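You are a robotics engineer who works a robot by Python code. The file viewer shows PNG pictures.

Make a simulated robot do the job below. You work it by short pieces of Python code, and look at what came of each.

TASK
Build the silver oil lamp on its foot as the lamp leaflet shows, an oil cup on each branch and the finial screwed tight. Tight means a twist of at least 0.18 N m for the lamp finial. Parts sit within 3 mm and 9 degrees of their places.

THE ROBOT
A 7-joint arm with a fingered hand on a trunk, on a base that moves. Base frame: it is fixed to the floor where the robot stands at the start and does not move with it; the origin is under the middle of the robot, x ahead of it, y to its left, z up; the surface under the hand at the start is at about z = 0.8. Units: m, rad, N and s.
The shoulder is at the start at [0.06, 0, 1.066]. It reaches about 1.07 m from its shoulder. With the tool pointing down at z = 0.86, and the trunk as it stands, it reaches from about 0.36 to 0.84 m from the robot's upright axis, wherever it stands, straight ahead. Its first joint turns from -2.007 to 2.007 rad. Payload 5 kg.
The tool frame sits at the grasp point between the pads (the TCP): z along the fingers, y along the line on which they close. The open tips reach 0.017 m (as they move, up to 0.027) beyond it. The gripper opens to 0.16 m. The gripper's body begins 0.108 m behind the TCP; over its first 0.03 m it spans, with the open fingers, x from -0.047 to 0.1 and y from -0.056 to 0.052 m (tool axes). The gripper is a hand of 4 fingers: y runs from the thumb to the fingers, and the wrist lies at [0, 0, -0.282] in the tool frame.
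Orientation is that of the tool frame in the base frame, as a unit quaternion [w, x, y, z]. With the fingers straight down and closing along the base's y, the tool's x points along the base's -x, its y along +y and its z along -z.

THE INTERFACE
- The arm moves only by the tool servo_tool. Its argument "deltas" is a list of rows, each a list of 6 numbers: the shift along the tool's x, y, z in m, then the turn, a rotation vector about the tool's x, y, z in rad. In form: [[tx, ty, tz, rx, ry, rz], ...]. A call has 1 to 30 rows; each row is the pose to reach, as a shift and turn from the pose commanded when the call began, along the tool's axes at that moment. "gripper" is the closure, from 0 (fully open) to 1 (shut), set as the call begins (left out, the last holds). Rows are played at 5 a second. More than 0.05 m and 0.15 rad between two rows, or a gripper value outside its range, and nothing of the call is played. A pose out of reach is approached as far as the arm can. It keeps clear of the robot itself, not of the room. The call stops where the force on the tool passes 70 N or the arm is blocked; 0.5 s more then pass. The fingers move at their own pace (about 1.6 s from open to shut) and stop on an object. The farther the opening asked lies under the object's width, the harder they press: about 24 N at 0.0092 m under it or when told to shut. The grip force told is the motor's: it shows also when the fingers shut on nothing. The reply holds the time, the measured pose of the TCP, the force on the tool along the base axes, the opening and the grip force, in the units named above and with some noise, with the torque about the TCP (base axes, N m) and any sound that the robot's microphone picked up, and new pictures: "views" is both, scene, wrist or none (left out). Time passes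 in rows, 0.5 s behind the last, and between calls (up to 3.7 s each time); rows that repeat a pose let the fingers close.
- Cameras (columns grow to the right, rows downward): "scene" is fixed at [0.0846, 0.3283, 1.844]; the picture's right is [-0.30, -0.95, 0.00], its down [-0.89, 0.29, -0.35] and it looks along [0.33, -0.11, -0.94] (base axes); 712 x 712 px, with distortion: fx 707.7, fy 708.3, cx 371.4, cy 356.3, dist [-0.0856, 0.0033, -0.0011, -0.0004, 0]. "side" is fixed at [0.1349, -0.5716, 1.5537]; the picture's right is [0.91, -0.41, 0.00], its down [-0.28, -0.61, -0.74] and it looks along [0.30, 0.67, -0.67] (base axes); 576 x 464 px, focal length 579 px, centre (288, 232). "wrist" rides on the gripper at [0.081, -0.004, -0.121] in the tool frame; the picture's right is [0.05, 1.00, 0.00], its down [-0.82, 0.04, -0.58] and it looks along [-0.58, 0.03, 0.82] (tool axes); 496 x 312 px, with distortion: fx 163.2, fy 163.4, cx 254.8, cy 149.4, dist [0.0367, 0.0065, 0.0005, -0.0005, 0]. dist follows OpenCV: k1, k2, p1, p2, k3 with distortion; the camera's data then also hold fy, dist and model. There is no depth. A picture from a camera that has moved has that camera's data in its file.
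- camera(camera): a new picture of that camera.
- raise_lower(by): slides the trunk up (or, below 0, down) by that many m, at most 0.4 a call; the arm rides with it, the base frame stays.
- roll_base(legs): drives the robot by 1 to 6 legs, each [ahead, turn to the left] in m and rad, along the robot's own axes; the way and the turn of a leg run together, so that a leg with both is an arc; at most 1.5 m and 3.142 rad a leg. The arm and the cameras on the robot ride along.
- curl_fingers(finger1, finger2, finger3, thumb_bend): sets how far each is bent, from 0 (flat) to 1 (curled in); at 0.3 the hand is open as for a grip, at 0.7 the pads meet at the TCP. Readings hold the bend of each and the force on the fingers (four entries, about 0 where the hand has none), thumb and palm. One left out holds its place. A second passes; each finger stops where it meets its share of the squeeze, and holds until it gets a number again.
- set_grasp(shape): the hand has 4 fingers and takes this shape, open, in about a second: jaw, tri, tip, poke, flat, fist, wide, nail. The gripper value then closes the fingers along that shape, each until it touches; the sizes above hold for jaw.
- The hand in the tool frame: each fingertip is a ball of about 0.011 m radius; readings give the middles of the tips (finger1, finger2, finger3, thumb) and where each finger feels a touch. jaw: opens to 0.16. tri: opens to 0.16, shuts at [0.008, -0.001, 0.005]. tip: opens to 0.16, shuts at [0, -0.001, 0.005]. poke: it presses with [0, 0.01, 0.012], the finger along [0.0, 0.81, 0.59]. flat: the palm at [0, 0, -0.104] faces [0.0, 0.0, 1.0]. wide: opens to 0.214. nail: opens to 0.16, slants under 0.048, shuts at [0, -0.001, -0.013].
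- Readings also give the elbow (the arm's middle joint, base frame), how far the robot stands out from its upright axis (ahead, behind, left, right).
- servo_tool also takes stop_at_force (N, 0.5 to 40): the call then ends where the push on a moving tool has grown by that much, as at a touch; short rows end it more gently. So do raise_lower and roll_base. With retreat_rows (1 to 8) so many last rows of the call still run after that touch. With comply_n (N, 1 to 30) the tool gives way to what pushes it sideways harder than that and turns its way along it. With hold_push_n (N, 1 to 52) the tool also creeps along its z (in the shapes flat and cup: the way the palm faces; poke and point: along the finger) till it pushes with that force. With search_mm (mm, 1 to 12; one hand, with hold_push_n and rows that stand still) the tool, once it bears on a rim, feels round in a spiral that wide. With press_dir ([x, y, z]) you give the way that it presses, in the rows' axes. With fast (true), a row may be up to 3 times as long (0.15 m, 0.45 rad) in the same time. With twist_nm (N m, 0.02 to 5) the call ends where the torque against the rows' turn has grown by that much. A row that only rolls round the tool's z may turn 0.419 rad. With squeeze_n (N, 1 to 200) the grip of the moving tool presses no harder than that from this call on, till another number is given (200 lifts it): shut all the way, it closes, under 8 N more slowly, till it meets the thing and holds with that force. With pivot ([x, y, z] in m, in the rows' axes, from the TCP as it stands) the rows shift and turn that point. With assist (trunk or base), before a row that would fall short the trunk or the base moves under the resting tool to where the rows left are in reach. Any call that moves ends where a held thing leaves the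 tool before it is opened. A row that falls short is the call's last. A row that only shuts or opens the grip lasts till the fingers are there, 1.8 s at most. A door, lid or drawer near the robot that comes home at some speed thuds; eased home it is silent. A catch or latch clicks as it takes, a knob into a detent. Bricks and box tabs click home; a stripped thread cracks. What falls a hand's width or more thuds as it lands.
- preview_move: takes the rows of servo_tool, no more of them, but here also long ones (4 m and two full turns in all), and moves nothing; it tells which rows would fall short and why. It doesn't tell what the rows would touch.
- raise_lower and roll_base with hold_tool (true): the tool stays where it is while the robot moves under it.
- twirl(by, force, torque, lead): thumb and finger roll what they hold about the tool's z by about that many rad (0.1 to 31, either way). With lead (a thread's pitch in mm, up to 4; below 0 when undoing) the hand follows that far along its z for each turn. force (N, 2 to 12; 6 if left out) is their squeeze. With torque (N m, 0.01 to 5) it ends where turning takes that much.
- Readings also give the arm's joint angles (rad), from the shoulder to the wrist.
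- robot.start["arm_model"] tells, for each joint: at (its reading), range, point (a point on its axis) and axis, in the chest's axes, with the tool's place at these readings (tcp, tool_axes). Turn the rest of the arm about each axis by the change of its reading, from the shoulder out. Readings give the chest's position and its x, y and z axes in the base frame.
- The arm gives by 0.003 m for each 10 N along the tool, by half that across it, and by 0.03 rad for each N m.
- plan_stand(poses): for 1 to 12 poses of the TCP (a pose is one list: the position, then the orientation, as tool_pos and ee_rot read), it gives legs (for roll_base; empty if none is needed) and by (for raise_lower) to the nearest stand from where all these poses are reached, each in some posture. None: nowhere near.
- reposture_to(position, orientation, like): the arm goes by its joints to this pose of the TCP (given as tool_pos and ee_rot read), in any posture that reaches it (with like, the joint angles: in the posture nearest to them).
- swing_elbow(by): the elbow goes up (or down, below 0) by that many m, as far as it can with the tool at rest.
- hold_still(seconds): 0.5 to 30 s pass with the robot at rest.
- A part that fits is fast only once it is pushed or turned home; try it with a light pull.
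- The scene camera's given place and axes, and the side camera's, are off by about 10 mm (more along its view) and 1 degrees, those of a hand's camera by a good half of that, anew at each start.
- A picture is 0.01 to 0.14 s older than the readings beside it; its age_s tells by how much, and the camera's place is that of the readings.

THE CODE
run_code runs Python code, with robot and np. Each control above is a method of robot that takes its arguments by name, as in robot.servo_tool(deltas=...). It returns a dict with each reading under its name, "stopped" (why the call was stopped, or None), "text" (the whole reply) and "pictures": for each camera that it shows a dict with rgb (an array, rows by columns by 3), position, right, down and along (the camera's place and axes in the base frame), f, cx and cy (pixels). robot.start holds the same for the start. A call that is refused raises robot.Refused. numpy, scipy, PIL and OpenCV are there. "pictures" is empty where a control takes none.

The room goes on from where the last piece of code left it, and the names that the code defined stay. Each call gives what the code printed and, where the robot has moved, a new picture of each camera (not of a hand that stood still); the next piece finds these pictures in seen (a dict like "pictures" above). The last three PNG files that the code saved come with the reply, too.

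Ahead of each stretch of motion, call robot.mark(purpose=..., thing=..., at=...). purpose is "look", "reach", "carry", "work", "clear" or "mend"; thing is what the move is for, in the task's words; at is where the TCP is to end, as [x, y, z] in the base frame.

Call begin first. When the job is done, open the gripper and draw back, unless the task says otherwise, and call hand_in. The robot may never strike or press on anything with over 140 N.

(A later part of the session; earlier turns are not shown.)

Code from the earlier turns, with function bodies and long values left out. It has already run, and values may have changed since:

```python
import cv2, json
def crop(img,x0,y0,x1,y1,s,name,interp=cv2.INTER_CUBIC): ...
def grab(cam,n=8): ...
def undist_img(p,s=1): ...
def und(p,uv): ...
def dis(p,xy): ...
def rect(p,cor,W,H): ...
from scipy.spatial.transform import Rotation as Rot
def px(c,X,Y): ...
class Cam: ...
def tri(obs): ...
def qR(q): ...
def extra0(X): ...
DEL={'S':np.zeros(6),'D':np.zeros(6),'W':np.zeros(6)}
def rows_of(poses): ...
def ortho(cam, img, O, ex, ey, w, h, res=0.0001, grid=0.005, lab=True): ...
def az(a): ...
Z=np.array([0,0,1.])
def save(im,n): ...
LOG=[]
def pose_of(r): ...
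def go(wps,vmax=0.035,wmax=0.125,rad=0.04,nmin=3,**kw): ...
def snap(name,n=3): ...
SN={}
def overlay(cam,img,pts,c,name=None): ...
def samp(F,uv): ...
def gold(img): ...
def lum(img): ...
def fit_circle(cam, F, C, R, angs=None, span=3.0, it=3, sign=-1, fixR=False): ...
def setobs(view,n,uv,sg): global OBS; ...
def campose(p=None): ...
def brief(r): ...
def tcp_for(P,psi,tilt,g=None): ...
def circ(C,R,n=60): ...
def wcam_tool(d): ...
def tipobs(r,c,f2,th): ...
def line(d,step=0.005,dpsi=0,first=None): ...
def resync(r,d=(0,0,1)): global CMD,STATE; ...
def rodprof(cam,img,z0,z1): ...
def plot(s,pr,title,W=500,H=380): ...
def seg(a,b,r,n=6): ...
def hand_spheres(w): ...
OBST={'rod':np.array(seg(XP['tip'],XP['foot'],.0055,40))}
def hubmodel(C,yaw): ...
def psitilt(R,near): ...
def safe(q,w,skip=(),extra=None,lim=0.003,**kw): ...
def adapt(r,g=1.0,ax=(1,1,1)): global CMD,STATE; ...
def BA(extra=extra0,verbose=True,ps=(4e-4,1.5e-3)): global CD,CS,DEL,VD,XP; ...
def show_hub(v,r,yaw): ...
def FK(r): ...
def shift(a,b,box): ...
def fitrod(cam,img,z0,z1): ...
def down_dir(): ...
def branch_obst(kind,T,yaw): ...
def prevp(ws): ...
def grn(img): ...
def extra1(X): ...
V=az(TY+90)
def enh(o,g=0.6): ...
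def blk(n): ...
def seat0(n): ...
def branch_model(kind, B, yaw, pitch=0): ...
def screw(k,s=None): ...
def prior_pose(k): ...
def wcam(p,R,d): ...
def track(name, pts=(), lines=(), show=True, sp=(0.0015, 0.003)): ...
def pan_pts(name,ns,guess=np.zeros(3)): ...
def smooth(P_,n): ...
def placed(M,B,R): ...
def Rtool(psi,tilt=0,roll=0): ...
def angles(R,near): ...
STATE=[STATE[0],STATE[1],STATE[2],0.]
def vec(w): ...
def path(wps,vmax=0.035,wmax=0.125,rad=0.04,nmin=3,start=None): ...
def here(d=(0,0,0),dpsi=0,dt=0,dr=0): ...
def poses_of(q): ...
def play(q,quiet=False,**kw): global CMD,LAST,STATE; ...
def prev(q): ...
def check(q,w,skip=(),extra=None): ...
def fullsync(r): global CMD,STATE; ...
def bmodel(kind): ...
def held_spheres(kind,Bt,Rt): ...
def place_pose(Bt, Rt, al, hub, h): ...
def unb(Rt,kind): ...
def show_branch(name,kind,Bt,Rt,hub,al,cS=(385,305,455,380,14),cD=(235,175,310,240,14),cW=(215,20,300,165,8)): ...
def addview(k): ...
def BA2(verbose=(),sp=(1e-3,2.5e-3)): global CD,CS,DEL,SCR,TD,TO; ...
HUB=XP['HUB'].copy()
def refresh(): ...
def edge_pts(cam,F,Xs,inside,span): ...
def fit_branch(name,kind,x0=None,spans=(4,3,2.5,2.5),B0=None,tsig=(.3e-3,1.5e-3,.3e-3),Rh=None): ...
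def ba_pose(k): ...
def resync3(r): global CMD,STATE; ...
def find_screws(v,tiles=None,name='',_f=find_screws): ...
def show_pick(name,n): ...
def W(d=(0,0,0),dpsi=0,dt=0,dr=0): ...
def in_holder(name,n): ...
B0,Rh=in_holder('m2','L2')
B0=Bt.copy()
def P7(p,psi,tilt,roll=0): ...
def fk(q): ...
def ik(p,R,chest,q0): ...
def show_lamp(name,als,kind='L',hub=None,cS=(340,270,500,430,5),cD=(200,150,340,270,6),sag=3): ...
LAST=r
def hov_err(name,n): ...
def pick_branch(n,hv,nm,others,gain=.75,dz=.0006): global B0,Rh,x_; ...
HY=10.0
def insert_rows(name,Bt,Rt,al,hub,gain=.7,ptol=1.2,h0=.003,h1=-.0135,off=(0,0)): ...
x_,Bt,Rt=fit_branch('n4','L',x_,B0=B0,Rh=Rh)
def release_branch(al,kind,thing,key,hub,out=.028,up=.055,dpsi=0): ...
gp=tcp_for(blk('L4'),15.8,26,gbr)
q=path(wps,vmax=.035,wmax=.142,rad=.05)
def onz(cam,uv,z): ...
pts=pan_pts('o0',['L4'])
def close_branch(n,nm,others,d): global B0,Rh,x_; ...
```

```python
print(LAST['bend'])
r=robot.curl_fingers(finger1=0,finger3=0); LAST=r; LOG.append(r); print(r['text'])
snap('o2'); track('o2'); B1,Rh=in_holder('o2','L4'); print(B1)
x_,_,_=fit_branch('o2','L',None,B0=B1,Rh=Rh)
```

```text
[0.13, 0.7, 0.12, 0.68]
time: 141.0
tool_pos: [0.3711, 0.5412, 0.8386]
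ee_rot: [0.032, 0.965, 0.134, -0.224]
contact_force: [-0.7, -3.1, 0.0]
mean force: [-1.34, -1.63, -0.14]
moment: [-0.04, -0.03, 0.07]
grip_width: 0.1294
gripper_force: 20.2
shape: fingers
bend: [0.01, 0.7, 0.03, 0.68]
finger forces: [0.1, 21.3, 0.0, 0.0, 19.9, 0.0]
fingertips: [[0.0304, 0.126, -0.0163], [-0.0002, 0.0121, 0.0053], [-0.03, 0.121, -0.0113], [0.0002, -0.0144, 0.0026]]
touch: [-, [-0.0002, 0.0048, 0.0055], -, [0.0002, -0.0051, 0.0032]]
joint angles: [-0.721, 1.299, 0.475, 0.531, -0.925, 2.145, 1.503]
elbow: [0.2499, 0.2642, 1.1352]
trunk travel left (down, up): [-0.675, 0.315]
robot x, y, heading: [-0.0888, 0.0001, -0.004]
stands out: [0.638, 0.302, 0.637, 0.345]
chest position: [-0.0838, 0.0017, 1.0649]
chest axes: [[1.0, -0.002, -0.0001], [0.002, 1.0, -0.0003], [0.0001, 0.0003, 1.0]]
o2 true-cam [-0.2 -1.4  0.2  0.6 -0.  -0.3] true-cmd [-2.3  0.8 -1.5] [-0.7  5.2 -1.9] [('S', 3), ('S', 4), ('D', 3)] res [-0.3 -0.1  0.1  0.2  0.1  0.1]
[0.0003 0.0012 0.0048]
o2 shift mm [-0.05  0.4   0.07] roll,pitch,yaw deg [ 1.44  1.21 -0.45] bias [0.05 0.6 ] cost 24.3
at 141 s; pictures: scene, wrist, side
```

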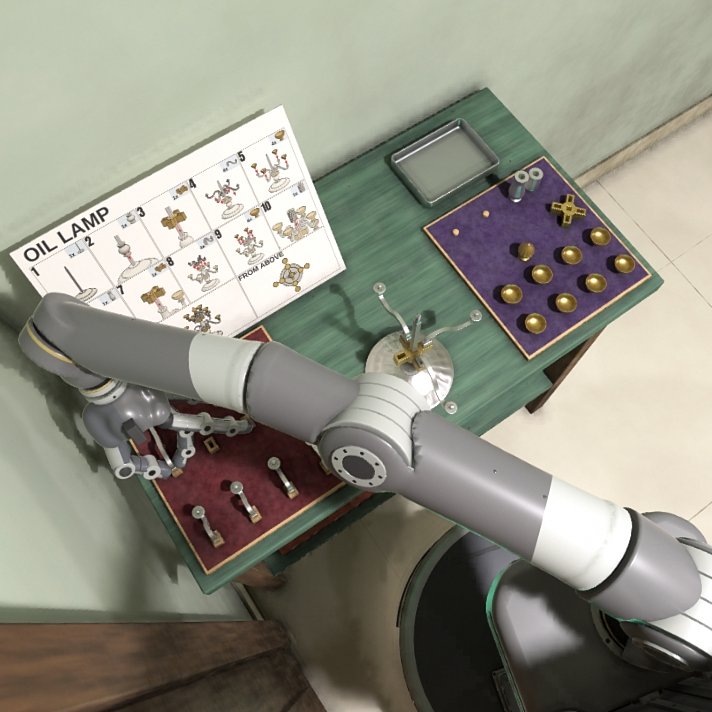

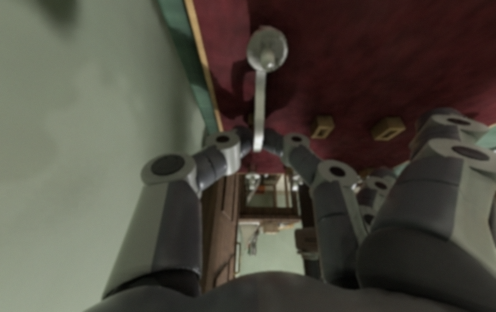

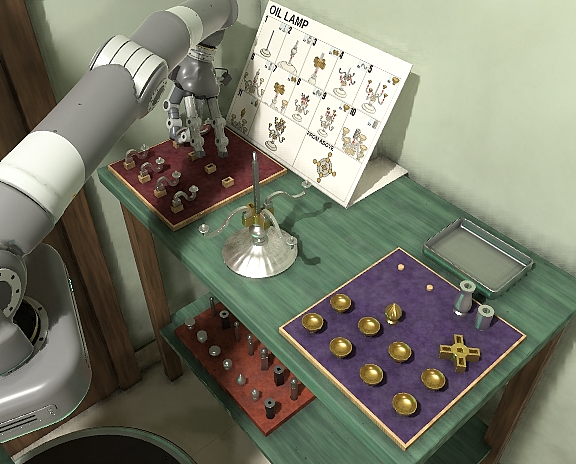

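```python
IDLE=[[.095,.004],[.124,-.015]]
def hand_spheres(w):
    h=w/2; S_=[]
    for sg,r_ in((1,.0115),(-1,.012)):
        tip=np.array([0,sg*(h+r_)-.001,.005]); dj=np.array([0,sg*min(h+.027,.085),-.017]); pj=np.array([0,sg*min(.056+h*.3,.07),-.056]); b=np.array([0,sg*.04,-.105])
        S_+=seg(tip,dj,r_,4)+seg(dj,pj,.015)+seg(pj,b,.016)
    for x in(-.03,.03):
        for y,z in IDLE: S_+=seg([x,y,z],[x,.045,-.105],.013,12)
    for x in np.linspace(-.032,.032,5):
        for y in np.linspace(-.038,.038,5):
            for z in(-.122,-.15): S_.append([x,y,z,.018])
    S_+=[[.086,-.004,-.125,.019],[.06,-.004,-.13,.012],[-.05,0,-.16,.015]]
    return np.array(S_)
IDLE=[[.121,-.0113]]
B0=np.array([.0005,.0003,.005]); al=HY+90
for k,a_ in(('B0',HY),('B2',HY+180),('B3',HY-90)): OBST[k]=branch_obst('L',HUB+az(a_)*.0198,a_)
xs=np.array([0,0,0,.075,.135,-.028])
Bt=B0.copy(); Rt=unb(Rh@Rot.from_rotvec(xs[3:]).as_matrix(),'L')
pp=place_pose(Bt,Rt,al,HUB,.008); pp=(pp[0]+az(al)*.0015,pp[1],pp[2]+1,pp[3]); print(pp)
ex=held_spheres('L',Bt,Rt); p0=STATE[0].copy()
lift=[here(Z*.006),here(Z*.017)]; st=(p0+Z*.017,*STATE[1:])
wps=[(p0+Z*.06-V*.015,17,26,0),(np.array([.39,.37,.945]),55,22,-1),(pp[0]+az(al)*.03+Z*.04,pp[1]-6,pp[2]+1,pp[3]),pp]
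q=np.vstack([lift,path(wps,vmax=.03,wmax=.13,rad=.04,start=st)])
print(len(q),prev(q),check(q,.008,extra=ex))
print(check([np.r_[pp[0]-Z*.019-az(al)*.0015,pp[1:]]],.008))
```

```text
(array([0.4035, 0.1739, 0.9306]), np.float64(100.69258749288444), np.float64(17.62503537701424), np.float64(-3.641507170655565))
19 every row is in reach {'rod': (0.0082, [0.0, 0.014, 0.005], [0.404, 0.174, 0.931]), 'hub': (0.006, [0.006, -0.001, 0.02], [0.404, 0.174, 0.931]), 'B0': (0.009, [0.0, 0.014, 0.005], [0.404, 0.174, 0.931]), 'B2': (0.0065, [0.0, -0.017, 0.005], [0.404, 0.174, 0.931])}
{'rod': (0.007, [0.0, 0.014, 0.005], [0.404, 0.172, 0.912]), 'hub': (0.0024, [0.0, 0.014, 0.005], [0.404, 0.172, 0.912]), 'B0': (0.0033, [0.0, 0.014, 0.005], [0.404, 0.172, 0.912]), 'B2': (0.0017, [0.0, -0.017, 0.005], [0.404, 0.172, 0.912])}
at 141 s; pictures: scene, wrist, side
```

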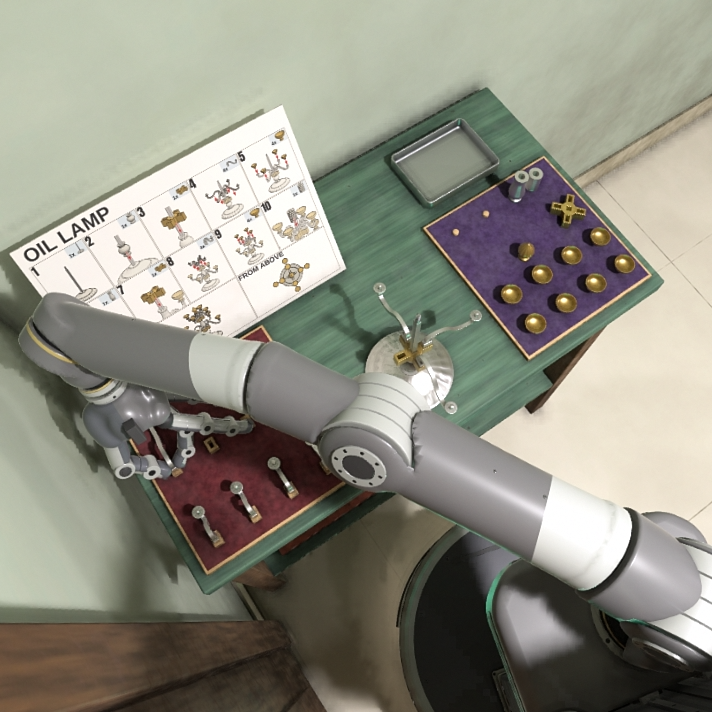

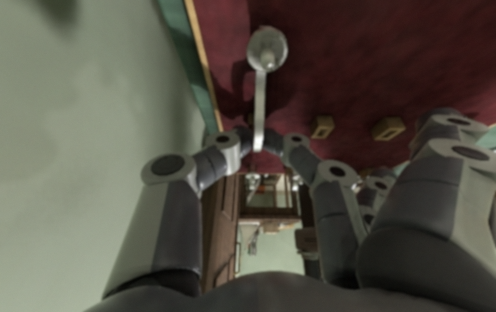

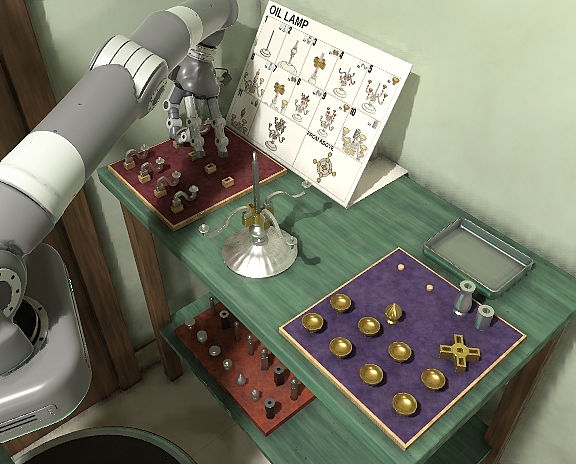

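```python
robot.mark(purpose='carry',thing='long branch 4',at=list(map(float,pp[0]-Z*.02)))
r=safe(q,.008,extra=ex); print(r['bend'],r['fingertips'],r['shape'])
v=snap('o3'); track('o3')
x_,Bt,Rt=fit_branch('o3','L',xs,B0=B0,Rh=Rh); Rt=unb(Rt,'L')
show_branch('o3','L',Bt,Rt,HUB,al,cS=(365,325,440,400,12),cD=(225,175,290,240,14))
```

```text
19 rows; every row is in reach {'rod': (0.0082, [0.0, 0.014, 0.005], [0.404, 0.174, 0.931]), 'hub': (0.006, [0.006, -0.001, 0.02], [0.404, 0.174, 0.931]), 'B0': (0.009, [0.0, 0.014, 0.005], [0.404, 0.174, 0.931]), 'B2': (0.0065, [0.0, -0.017, 0.005], [0.404, 0.174, 0.931])}
t 145.2 pos [0.4039 0.1743 0.9305] err mm [ 0.3899  0.3846 -0.0811] rot [-0.0006 -0.0024 -0.0001] F [-0.4, 0.2, -0.9] M [-0.03, 0.01, 0.04] w 0.1295 gf 20.6 stop None
   tips [-0.0002, 0.0121, 0.0053] [0.0002, -0.0144, 0.0026] ff [0.0, 21.0, 0.1, 0.1, 21.1, 0.2] q [0.063, 0.368, 0.745, 2.004, -0.99, 1.241, 0.518]
    ['touch: [-, [-0.0001, 0.0044, 0.0056], -, [0.0003, -0.0041, 0.0037]]', "joints allow a turn about the tool's z of: [2.618, -3.665]"]
   cam-derived err mm [-0.8181 -1.0262 -0.6712] rot [ 0.0013 -0.0009  0.0007]
[0.0, 0.7, 0.04, 0.68] [[0.0295, 0.1268, -0.0179], [-0.0002, 0.0121, 0.0053], [-0.0289, 0.1205, -0.0112], [0.0002, -0.0144, 0.0026]] fingers
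o3 true-cam [-0.3  1.2  0.8 -0.4 -0.6  0.1] true-cmd [-1.1  0.2  0.1] [ 0.9 -1.5  0.8] [('D', 3), ('D', 4)] res [ 0.7  0.2 -0.5 -0.1]
o3 shift mm [0.01 0.23 0.04] roll,pitch,yaw deg [ 5.28  7.32 -1.78] bias [0.02 0.23] cost 14.2
tenon - socket (out,left,up) mm [1.57 1.59 8.14] rot deg [ 0.9  0.6 -0.1]
at 145 s; pictures: scene, wrist, side, a.png, b.png, c.png
```

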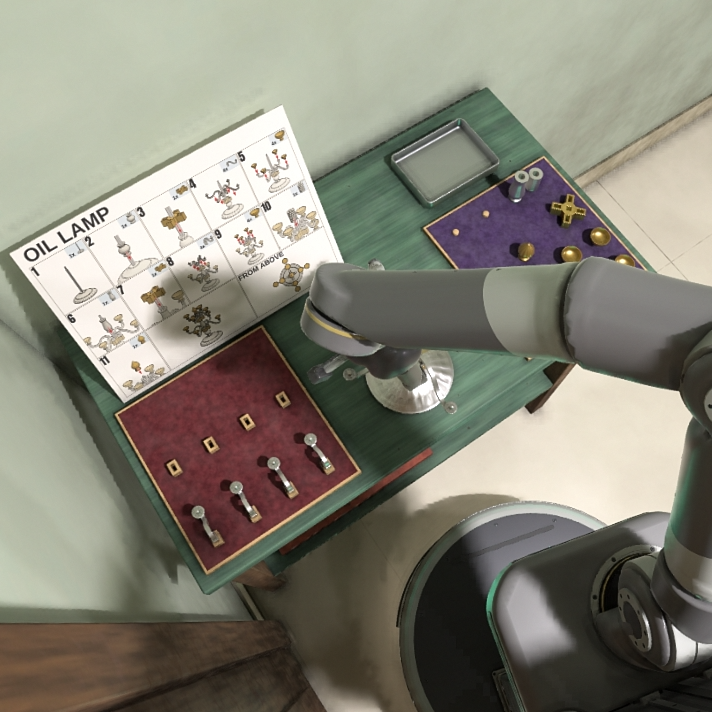

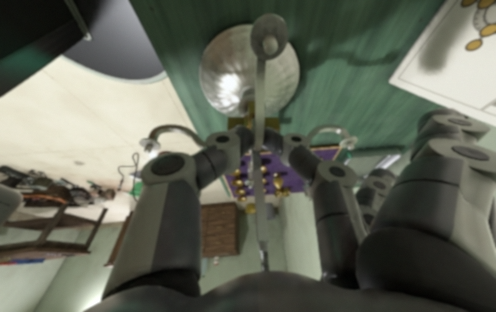

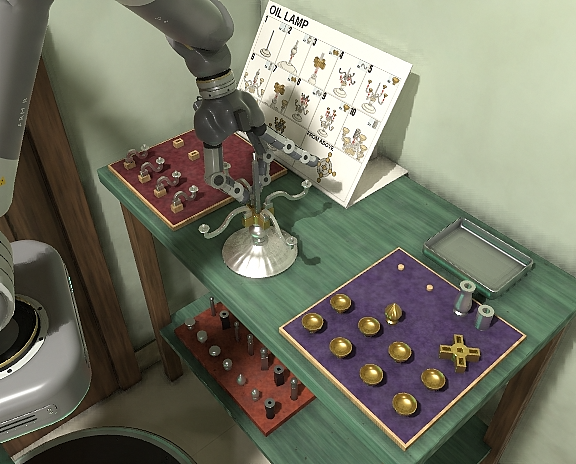

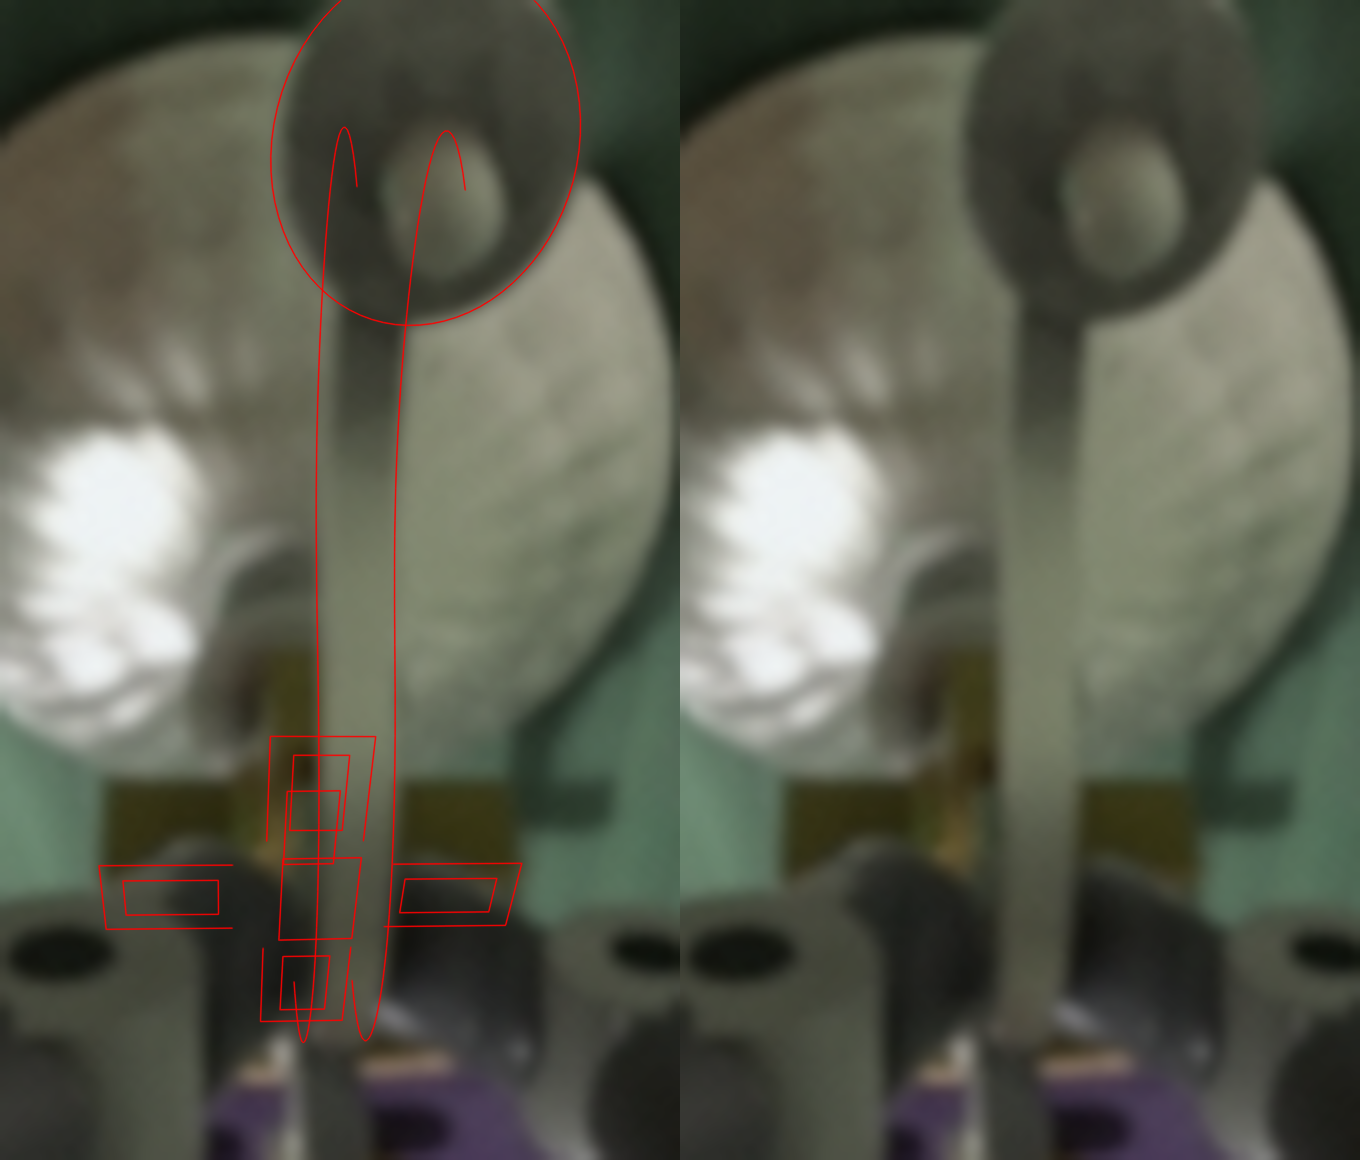

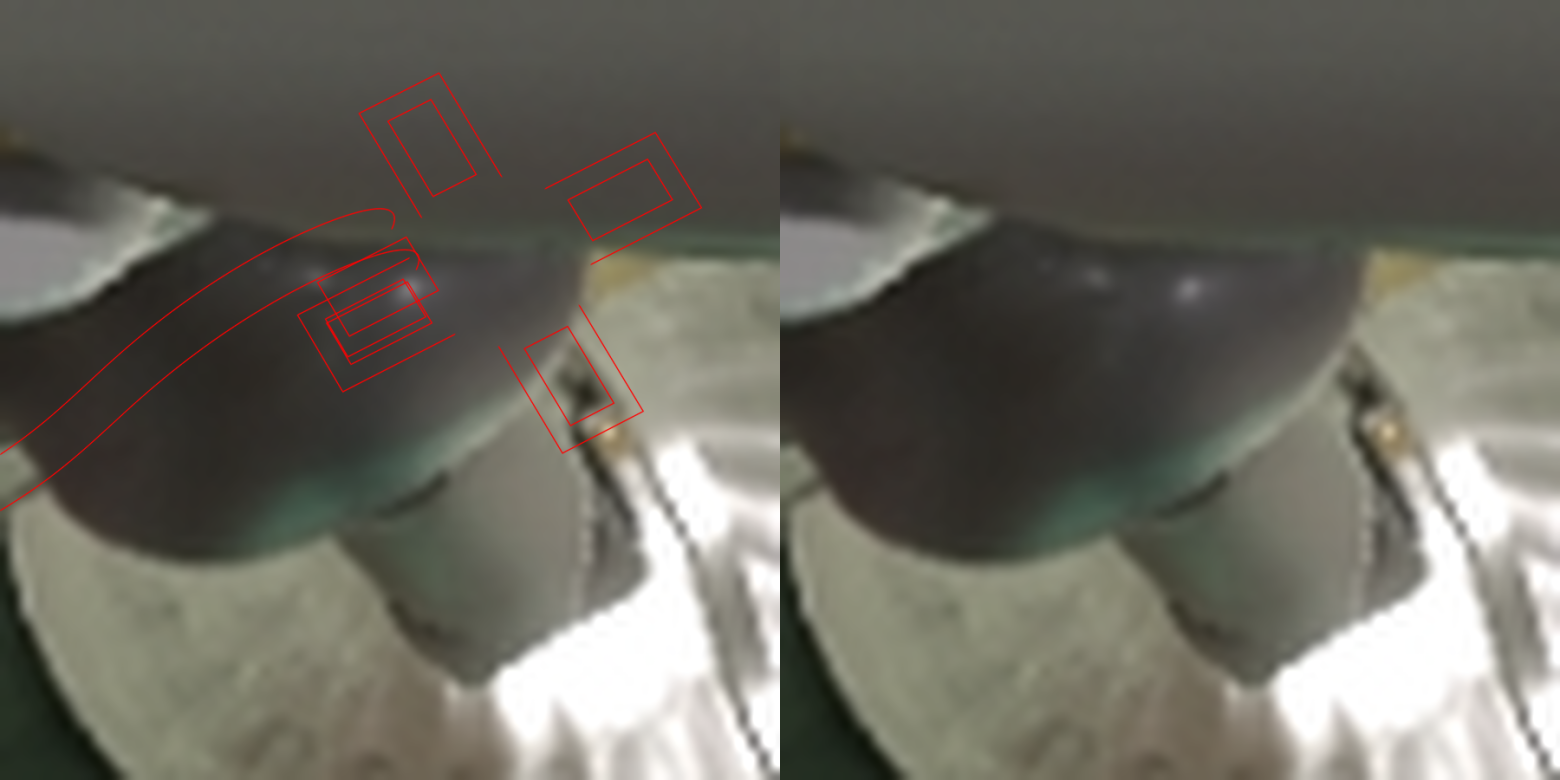

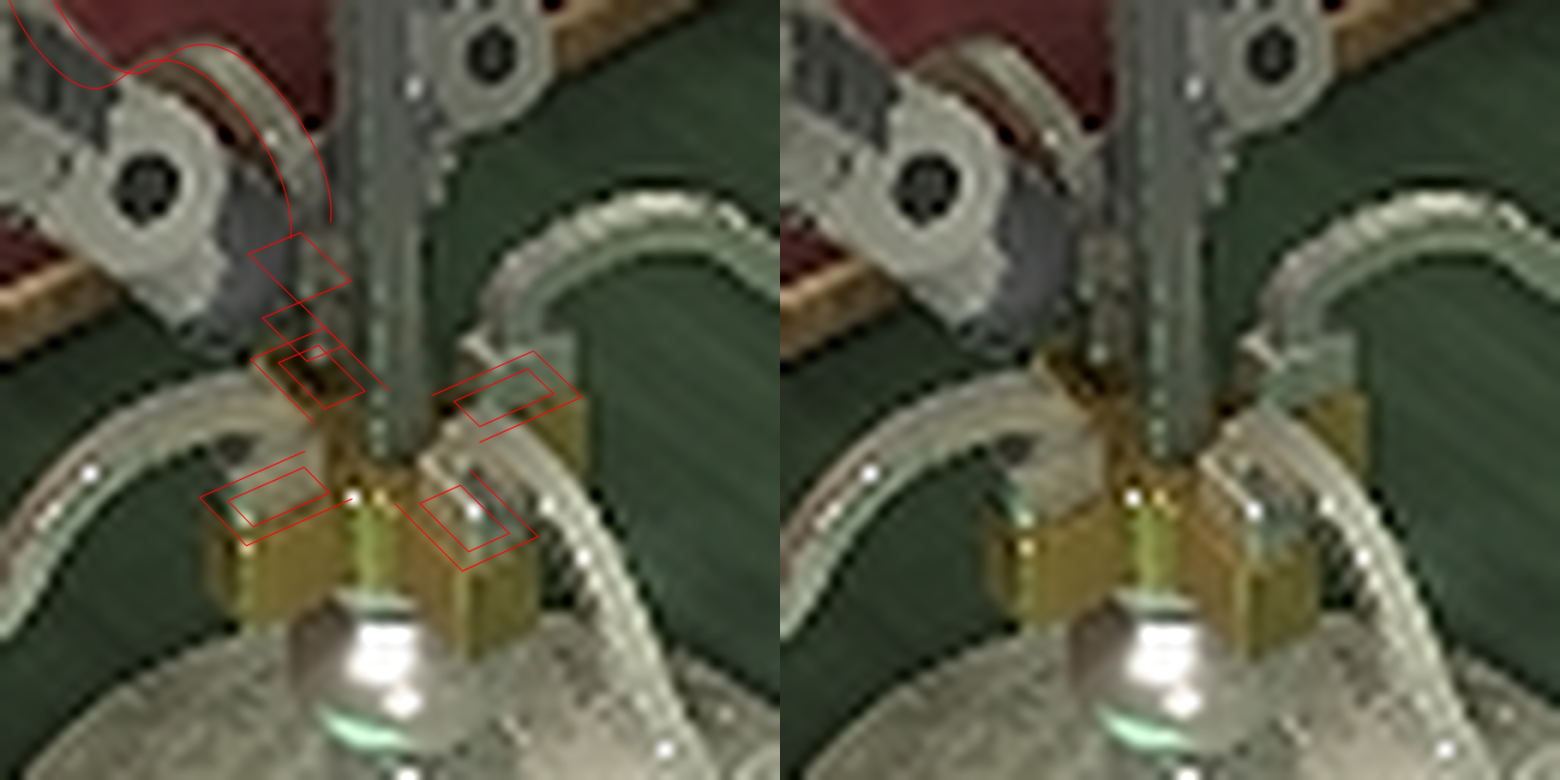

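```python
q=insert_rows('o3',Bt,Rt,al,HUB); print(here(),q[1]); print(check(q[:-1],.008))
r=play(q,stop_at_force=3.5)
if r['stopped']: resync(r)
v=snap('o4'); track('o4')
x_,Bt,Rt=fit_branch('o4','L',x_,B0=B0,Rh=Rh); Rt=unb(Rt,'L')
show_branch('o4','L',Bt,Rt,HUB,al,cS=(335,325,440,400,7),cD=(225,175,320,240,8))
```

```text
[  0.4035   0.1739   0.9306 100.6926  17.625   -3.6415] [  0.4046   0.1729   0.9254 100.8844  18.2512  -4.62  ]
{'rod': (0.0078, [0.0, 0.014, 0.005], [0.405, 0.173, 0.914]), 'hub': (0.0029, [0.0, -0.017, 0.005], [0.405, 0.173, 0.912]), 'B0': (0.0036, [0.0, 0.014, 0.005], [0.405, 0.173, 0.912]), 'B2': (0.002, [0.0, -0.017, 0.005], [0.405, 0.173, 0.912])}
t 147.3 pos [0.4038 0.1736 0.9108] err mm [-0.7906  0.7071  1.8524] rot [ 0.0012  0.0002 -0.0019] F [0.0, -0.1, 1.7] M [-0.04, 0.0, 0.05] w 0.1293 gf 22.3 stop stopped in row 7: the force on the tool changed by as much as was asked; the commanded pose now lies on the row's line, as far along as the tool got
   tips [-0.0002, 0.0121, 0.0053] [0.0002, -0.0144, 0.0026] ff [0.1, 22.3, 0.1, 0.0, 22.0, 0.1] q [0.037, 0.396, 0.724, 2.026, -1.023, 1.196, 0.59]
    ['touch: [-, [0.0006, 0.0058, 0.0052], -, [-0.0002, -0.0041, 0.0048]]', "joints allow a turn about the tool's z of: [2.443, -3.665]", "stopped in row 7: the force on the tool changed by as much as was asked; the commanded pose now lies on the row's line, as far along as the tool got"]
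   cam-derived err mm [-1.6054  0.362   2.8172] rot [ 0.0016  0.0037 -0.0044]
o4 true-cam [-0.3  0.3 -0.5 -0.1 -0.4 -0. ] true-cmd [-1.9  0.7 -0.5] [ 1.5  3.3 -4.4] [('D', 3), ('D', 4)] res [ 0.2 -0.3 -0.   0.3]
o4 shift mm [-0.02 -0.32  0.06] roll,pitch,yaw deg [ 5.14  6.97 -1.64] bias [0.09 0.37] cost 17.8
tenon - socket (out,left,up) mm [  0.88   0.49 -11.16] rot deg [ 0.   0.7 -0.1]
at 147 s; pictures: scene, wrist, side, a.png, b.png, c.png
```

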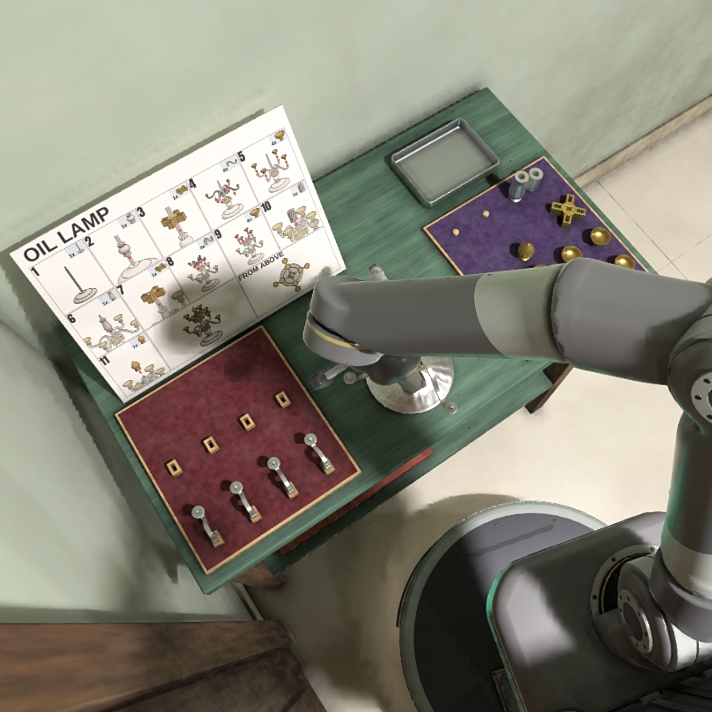

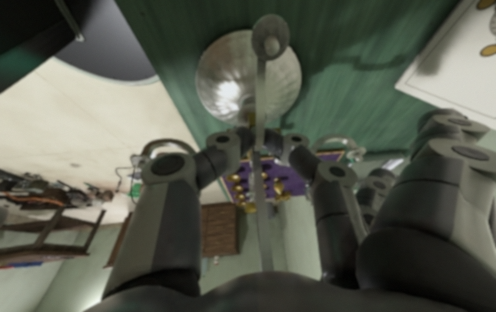

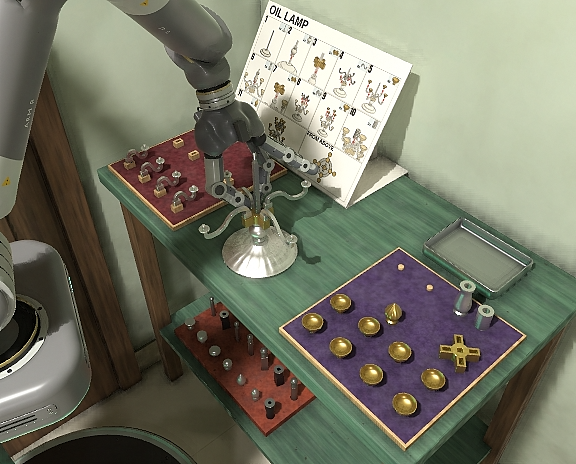

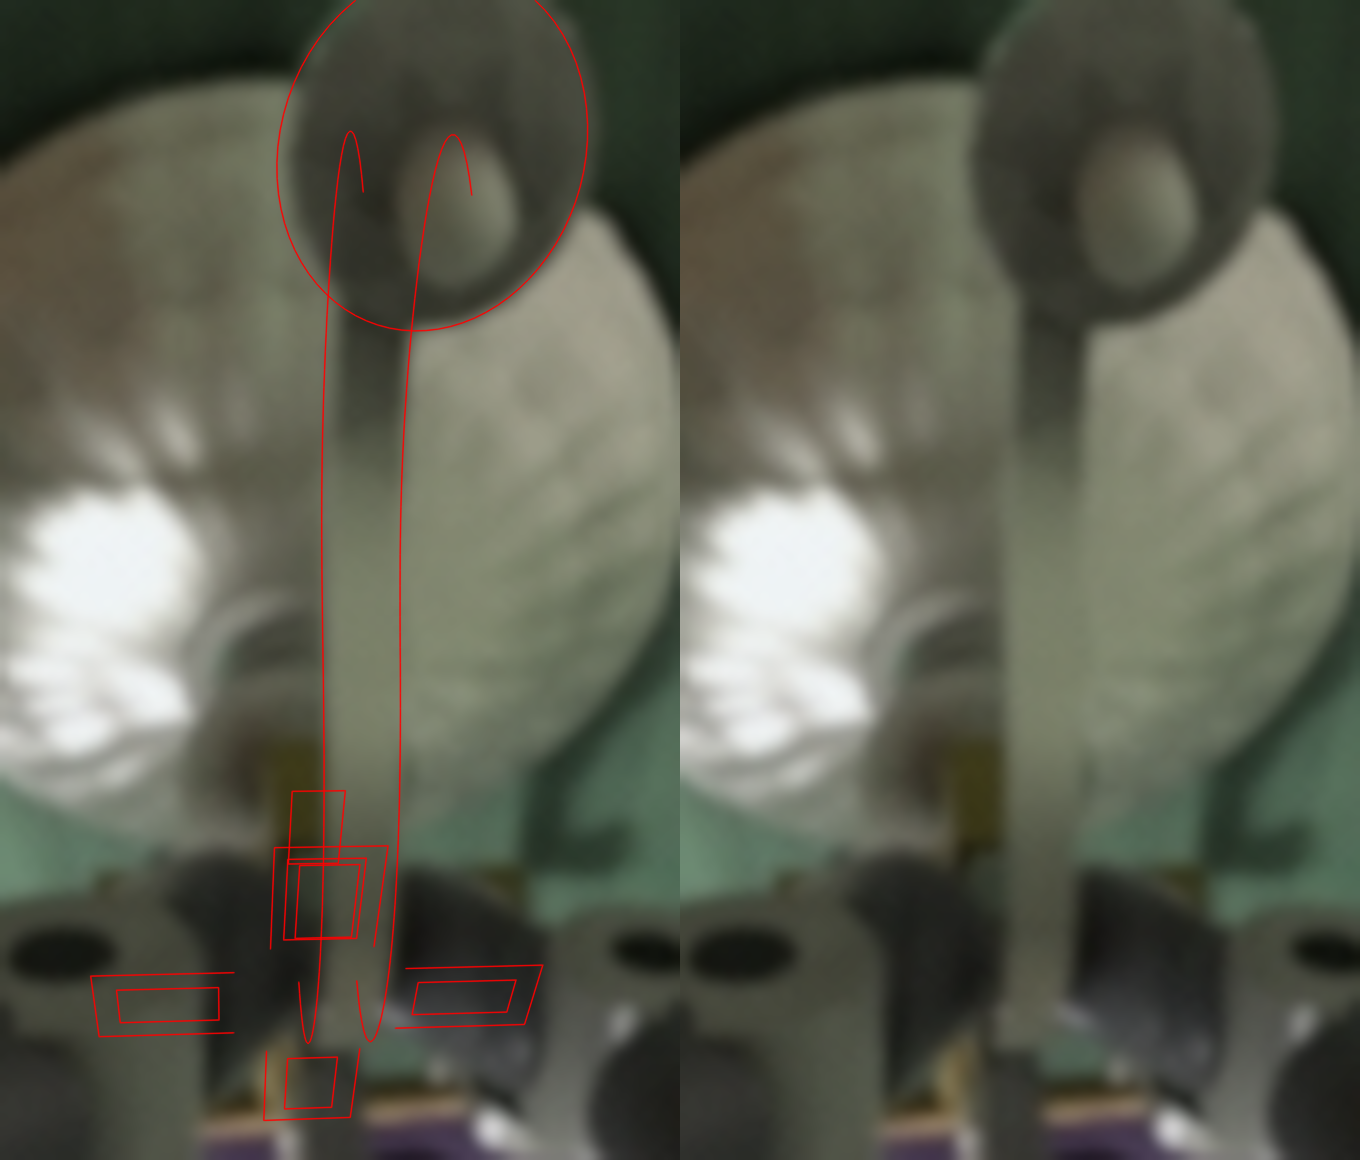

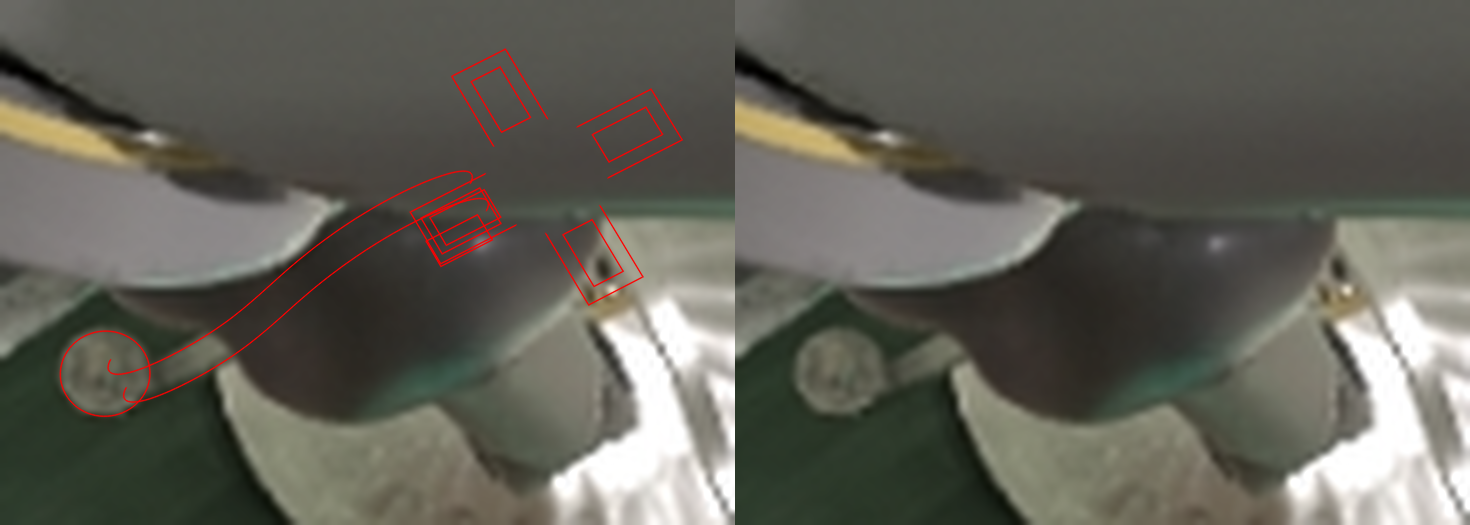

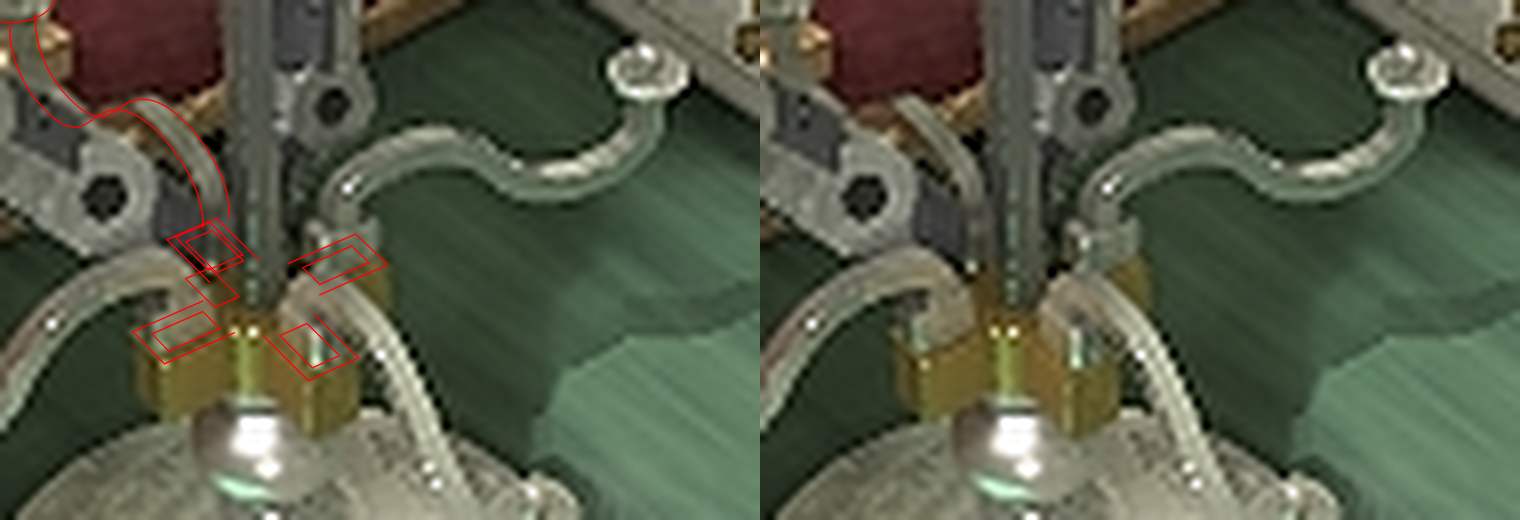

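```python
vD=grab('side',12)
crop(vD['rgb'],290,285,430,420,9,'a.png',cv2.INTER_LANCZOS4)
# wrist views of cups, ranked by nearness and how level the view is
L_=[]
for k,v in SN.items():
    if 'W' not in v: continue
    cw=v.get('cw') or Cam(v['W'],DEL['W'])
    for c in ['c%d'%i for i in range(1,9)]:
        X=XP[c]-Z*.01; d=X-cw.t; uv=cw.proj(X)
        if (d@cw.R)[2]>.02 and 15<uv[0]<480 and 15<uv[1]<300: L_.append((np.linalg.norm(d),np.degrees(np.arcsin(-d[2]/np.linalg.norm(d))),k,c,uv))
L_.sort(key=lambda x:x[0]*(1+x[1]/25))
for x in L_[:30]: print(round(x[0],3),round(x[1]),x[2],x[3],np.round(x[4]))
```

```text
0.137 34 b2 c8 [52. 39.]
0.141 33 b2 c4 [184. 103.]
0.137 35 b1 c8 [54. 35.]
0.142 34 b1 c4 [185. 101.]
0.193 23 b2 c7 [53. 97.]
0.196 23 b2 c3 [154. 129.]
0.193 24 b1 c7 [55. 94.]
0.196 24 b1 c3 [155. 127.]
0.252 18 b2 c6 [ 53. 126.]
0.255 18 b2 c2 [135. 145.]
0.252 18 b1 c6 [ 54. 123.]
0.255 18 b1 c2 [135. 143.]
0.313 14 b2 c5 [ 53. 143.]
0.315 14 b2 c1 [122. 155.]
0.314 15 b1 c5 [ 54. 140.]
0.316 15 b1 c1 [122. 153.]
0.319 18 b6 c8 [133. 142.]
0.334 17 b6 c4 [174. 152.]
0.323 20 b5 c8 [134. 136.]
0.337 19 b5 c4 [175. 147.]
0.38 15 b6 c7 [122. 151.]
0.392 15 b6 c3 [161. 159.]
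0.199 54 b0 c4 [191.  23.]
0.383 17 b5 c7 [124. 146.]
0.241 42 b0 c3 [164.  63.]
0.395 16 b5 c3 [161. 154.]
0.441 13 b6 c6 [114. 158.]
0.29 34 b0 c6 [78. 57.]
0.291 33 b0 c2 [145.  88.]
0.452 13 b6 c2 [150. 164.]
at 147 s; pictures: a.png
```

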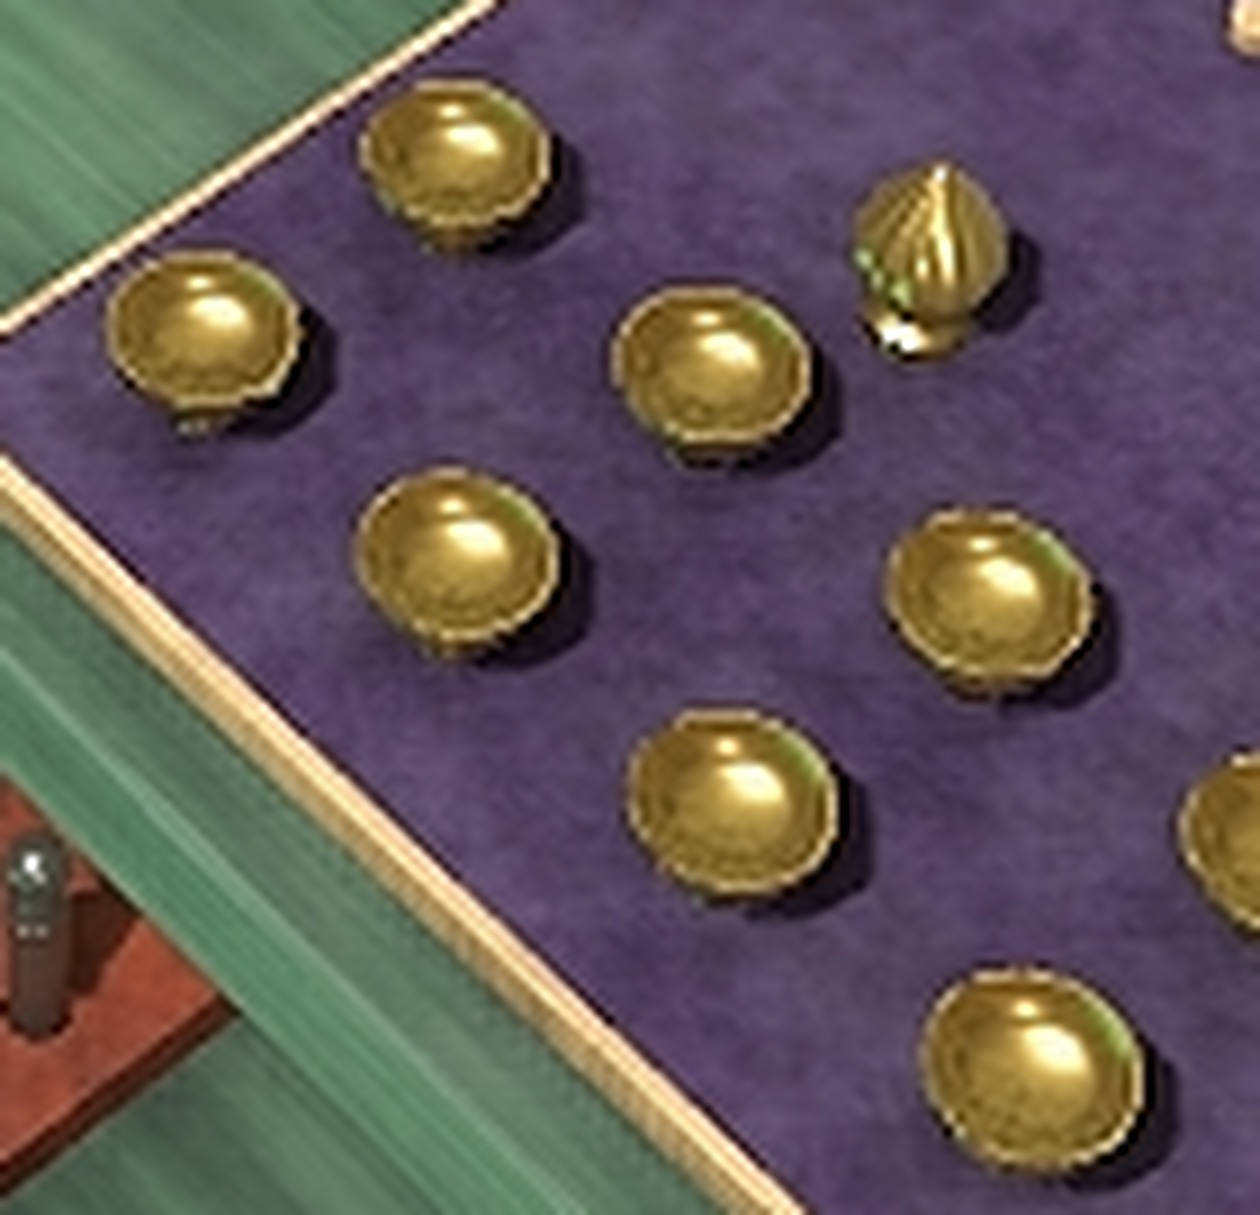

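```python
def prof_view(cam,img,X,w=.05,h=.045,res=1e-4,zc=None):
    d=X-cam.t; d[2]=0; d/=np.linalg.norm(d); ex=np.cross(d,Z)
    O=np.array([X[0],X[1],X[2]-.011 if zc is None else zc])
    return ortho(cam,img,O,ex,Z,w,h,res)
ims=[]
for k,c in [('b2','c8'),('b2','c4'),('b2','c7'),('b2','c3'),('b2','c6'),('b2','c2')]:
    v=SN[k]; cw=v.get('cw') or Cam(v['W'],DEL['W']); ims.append(prof_view(cw,v['W']['rgb'],XP[c].copy()))
save(np.vstack([np.hstack(ims[:3]),np.hstack(ims[3:])]),'a.png')
crop(SN['b2']['W']['rgb'],10,0,230,180,7,'b.png',cv2.INTER_LANCZOS4)
vS=SN['n0']['S']['rgb']; crop(vS,195,120,335,260,9,'c.png',cv2.INTER_LANCZOS4)
```

```text
at 147 s; pictures: a.png, b.png, c.png
```

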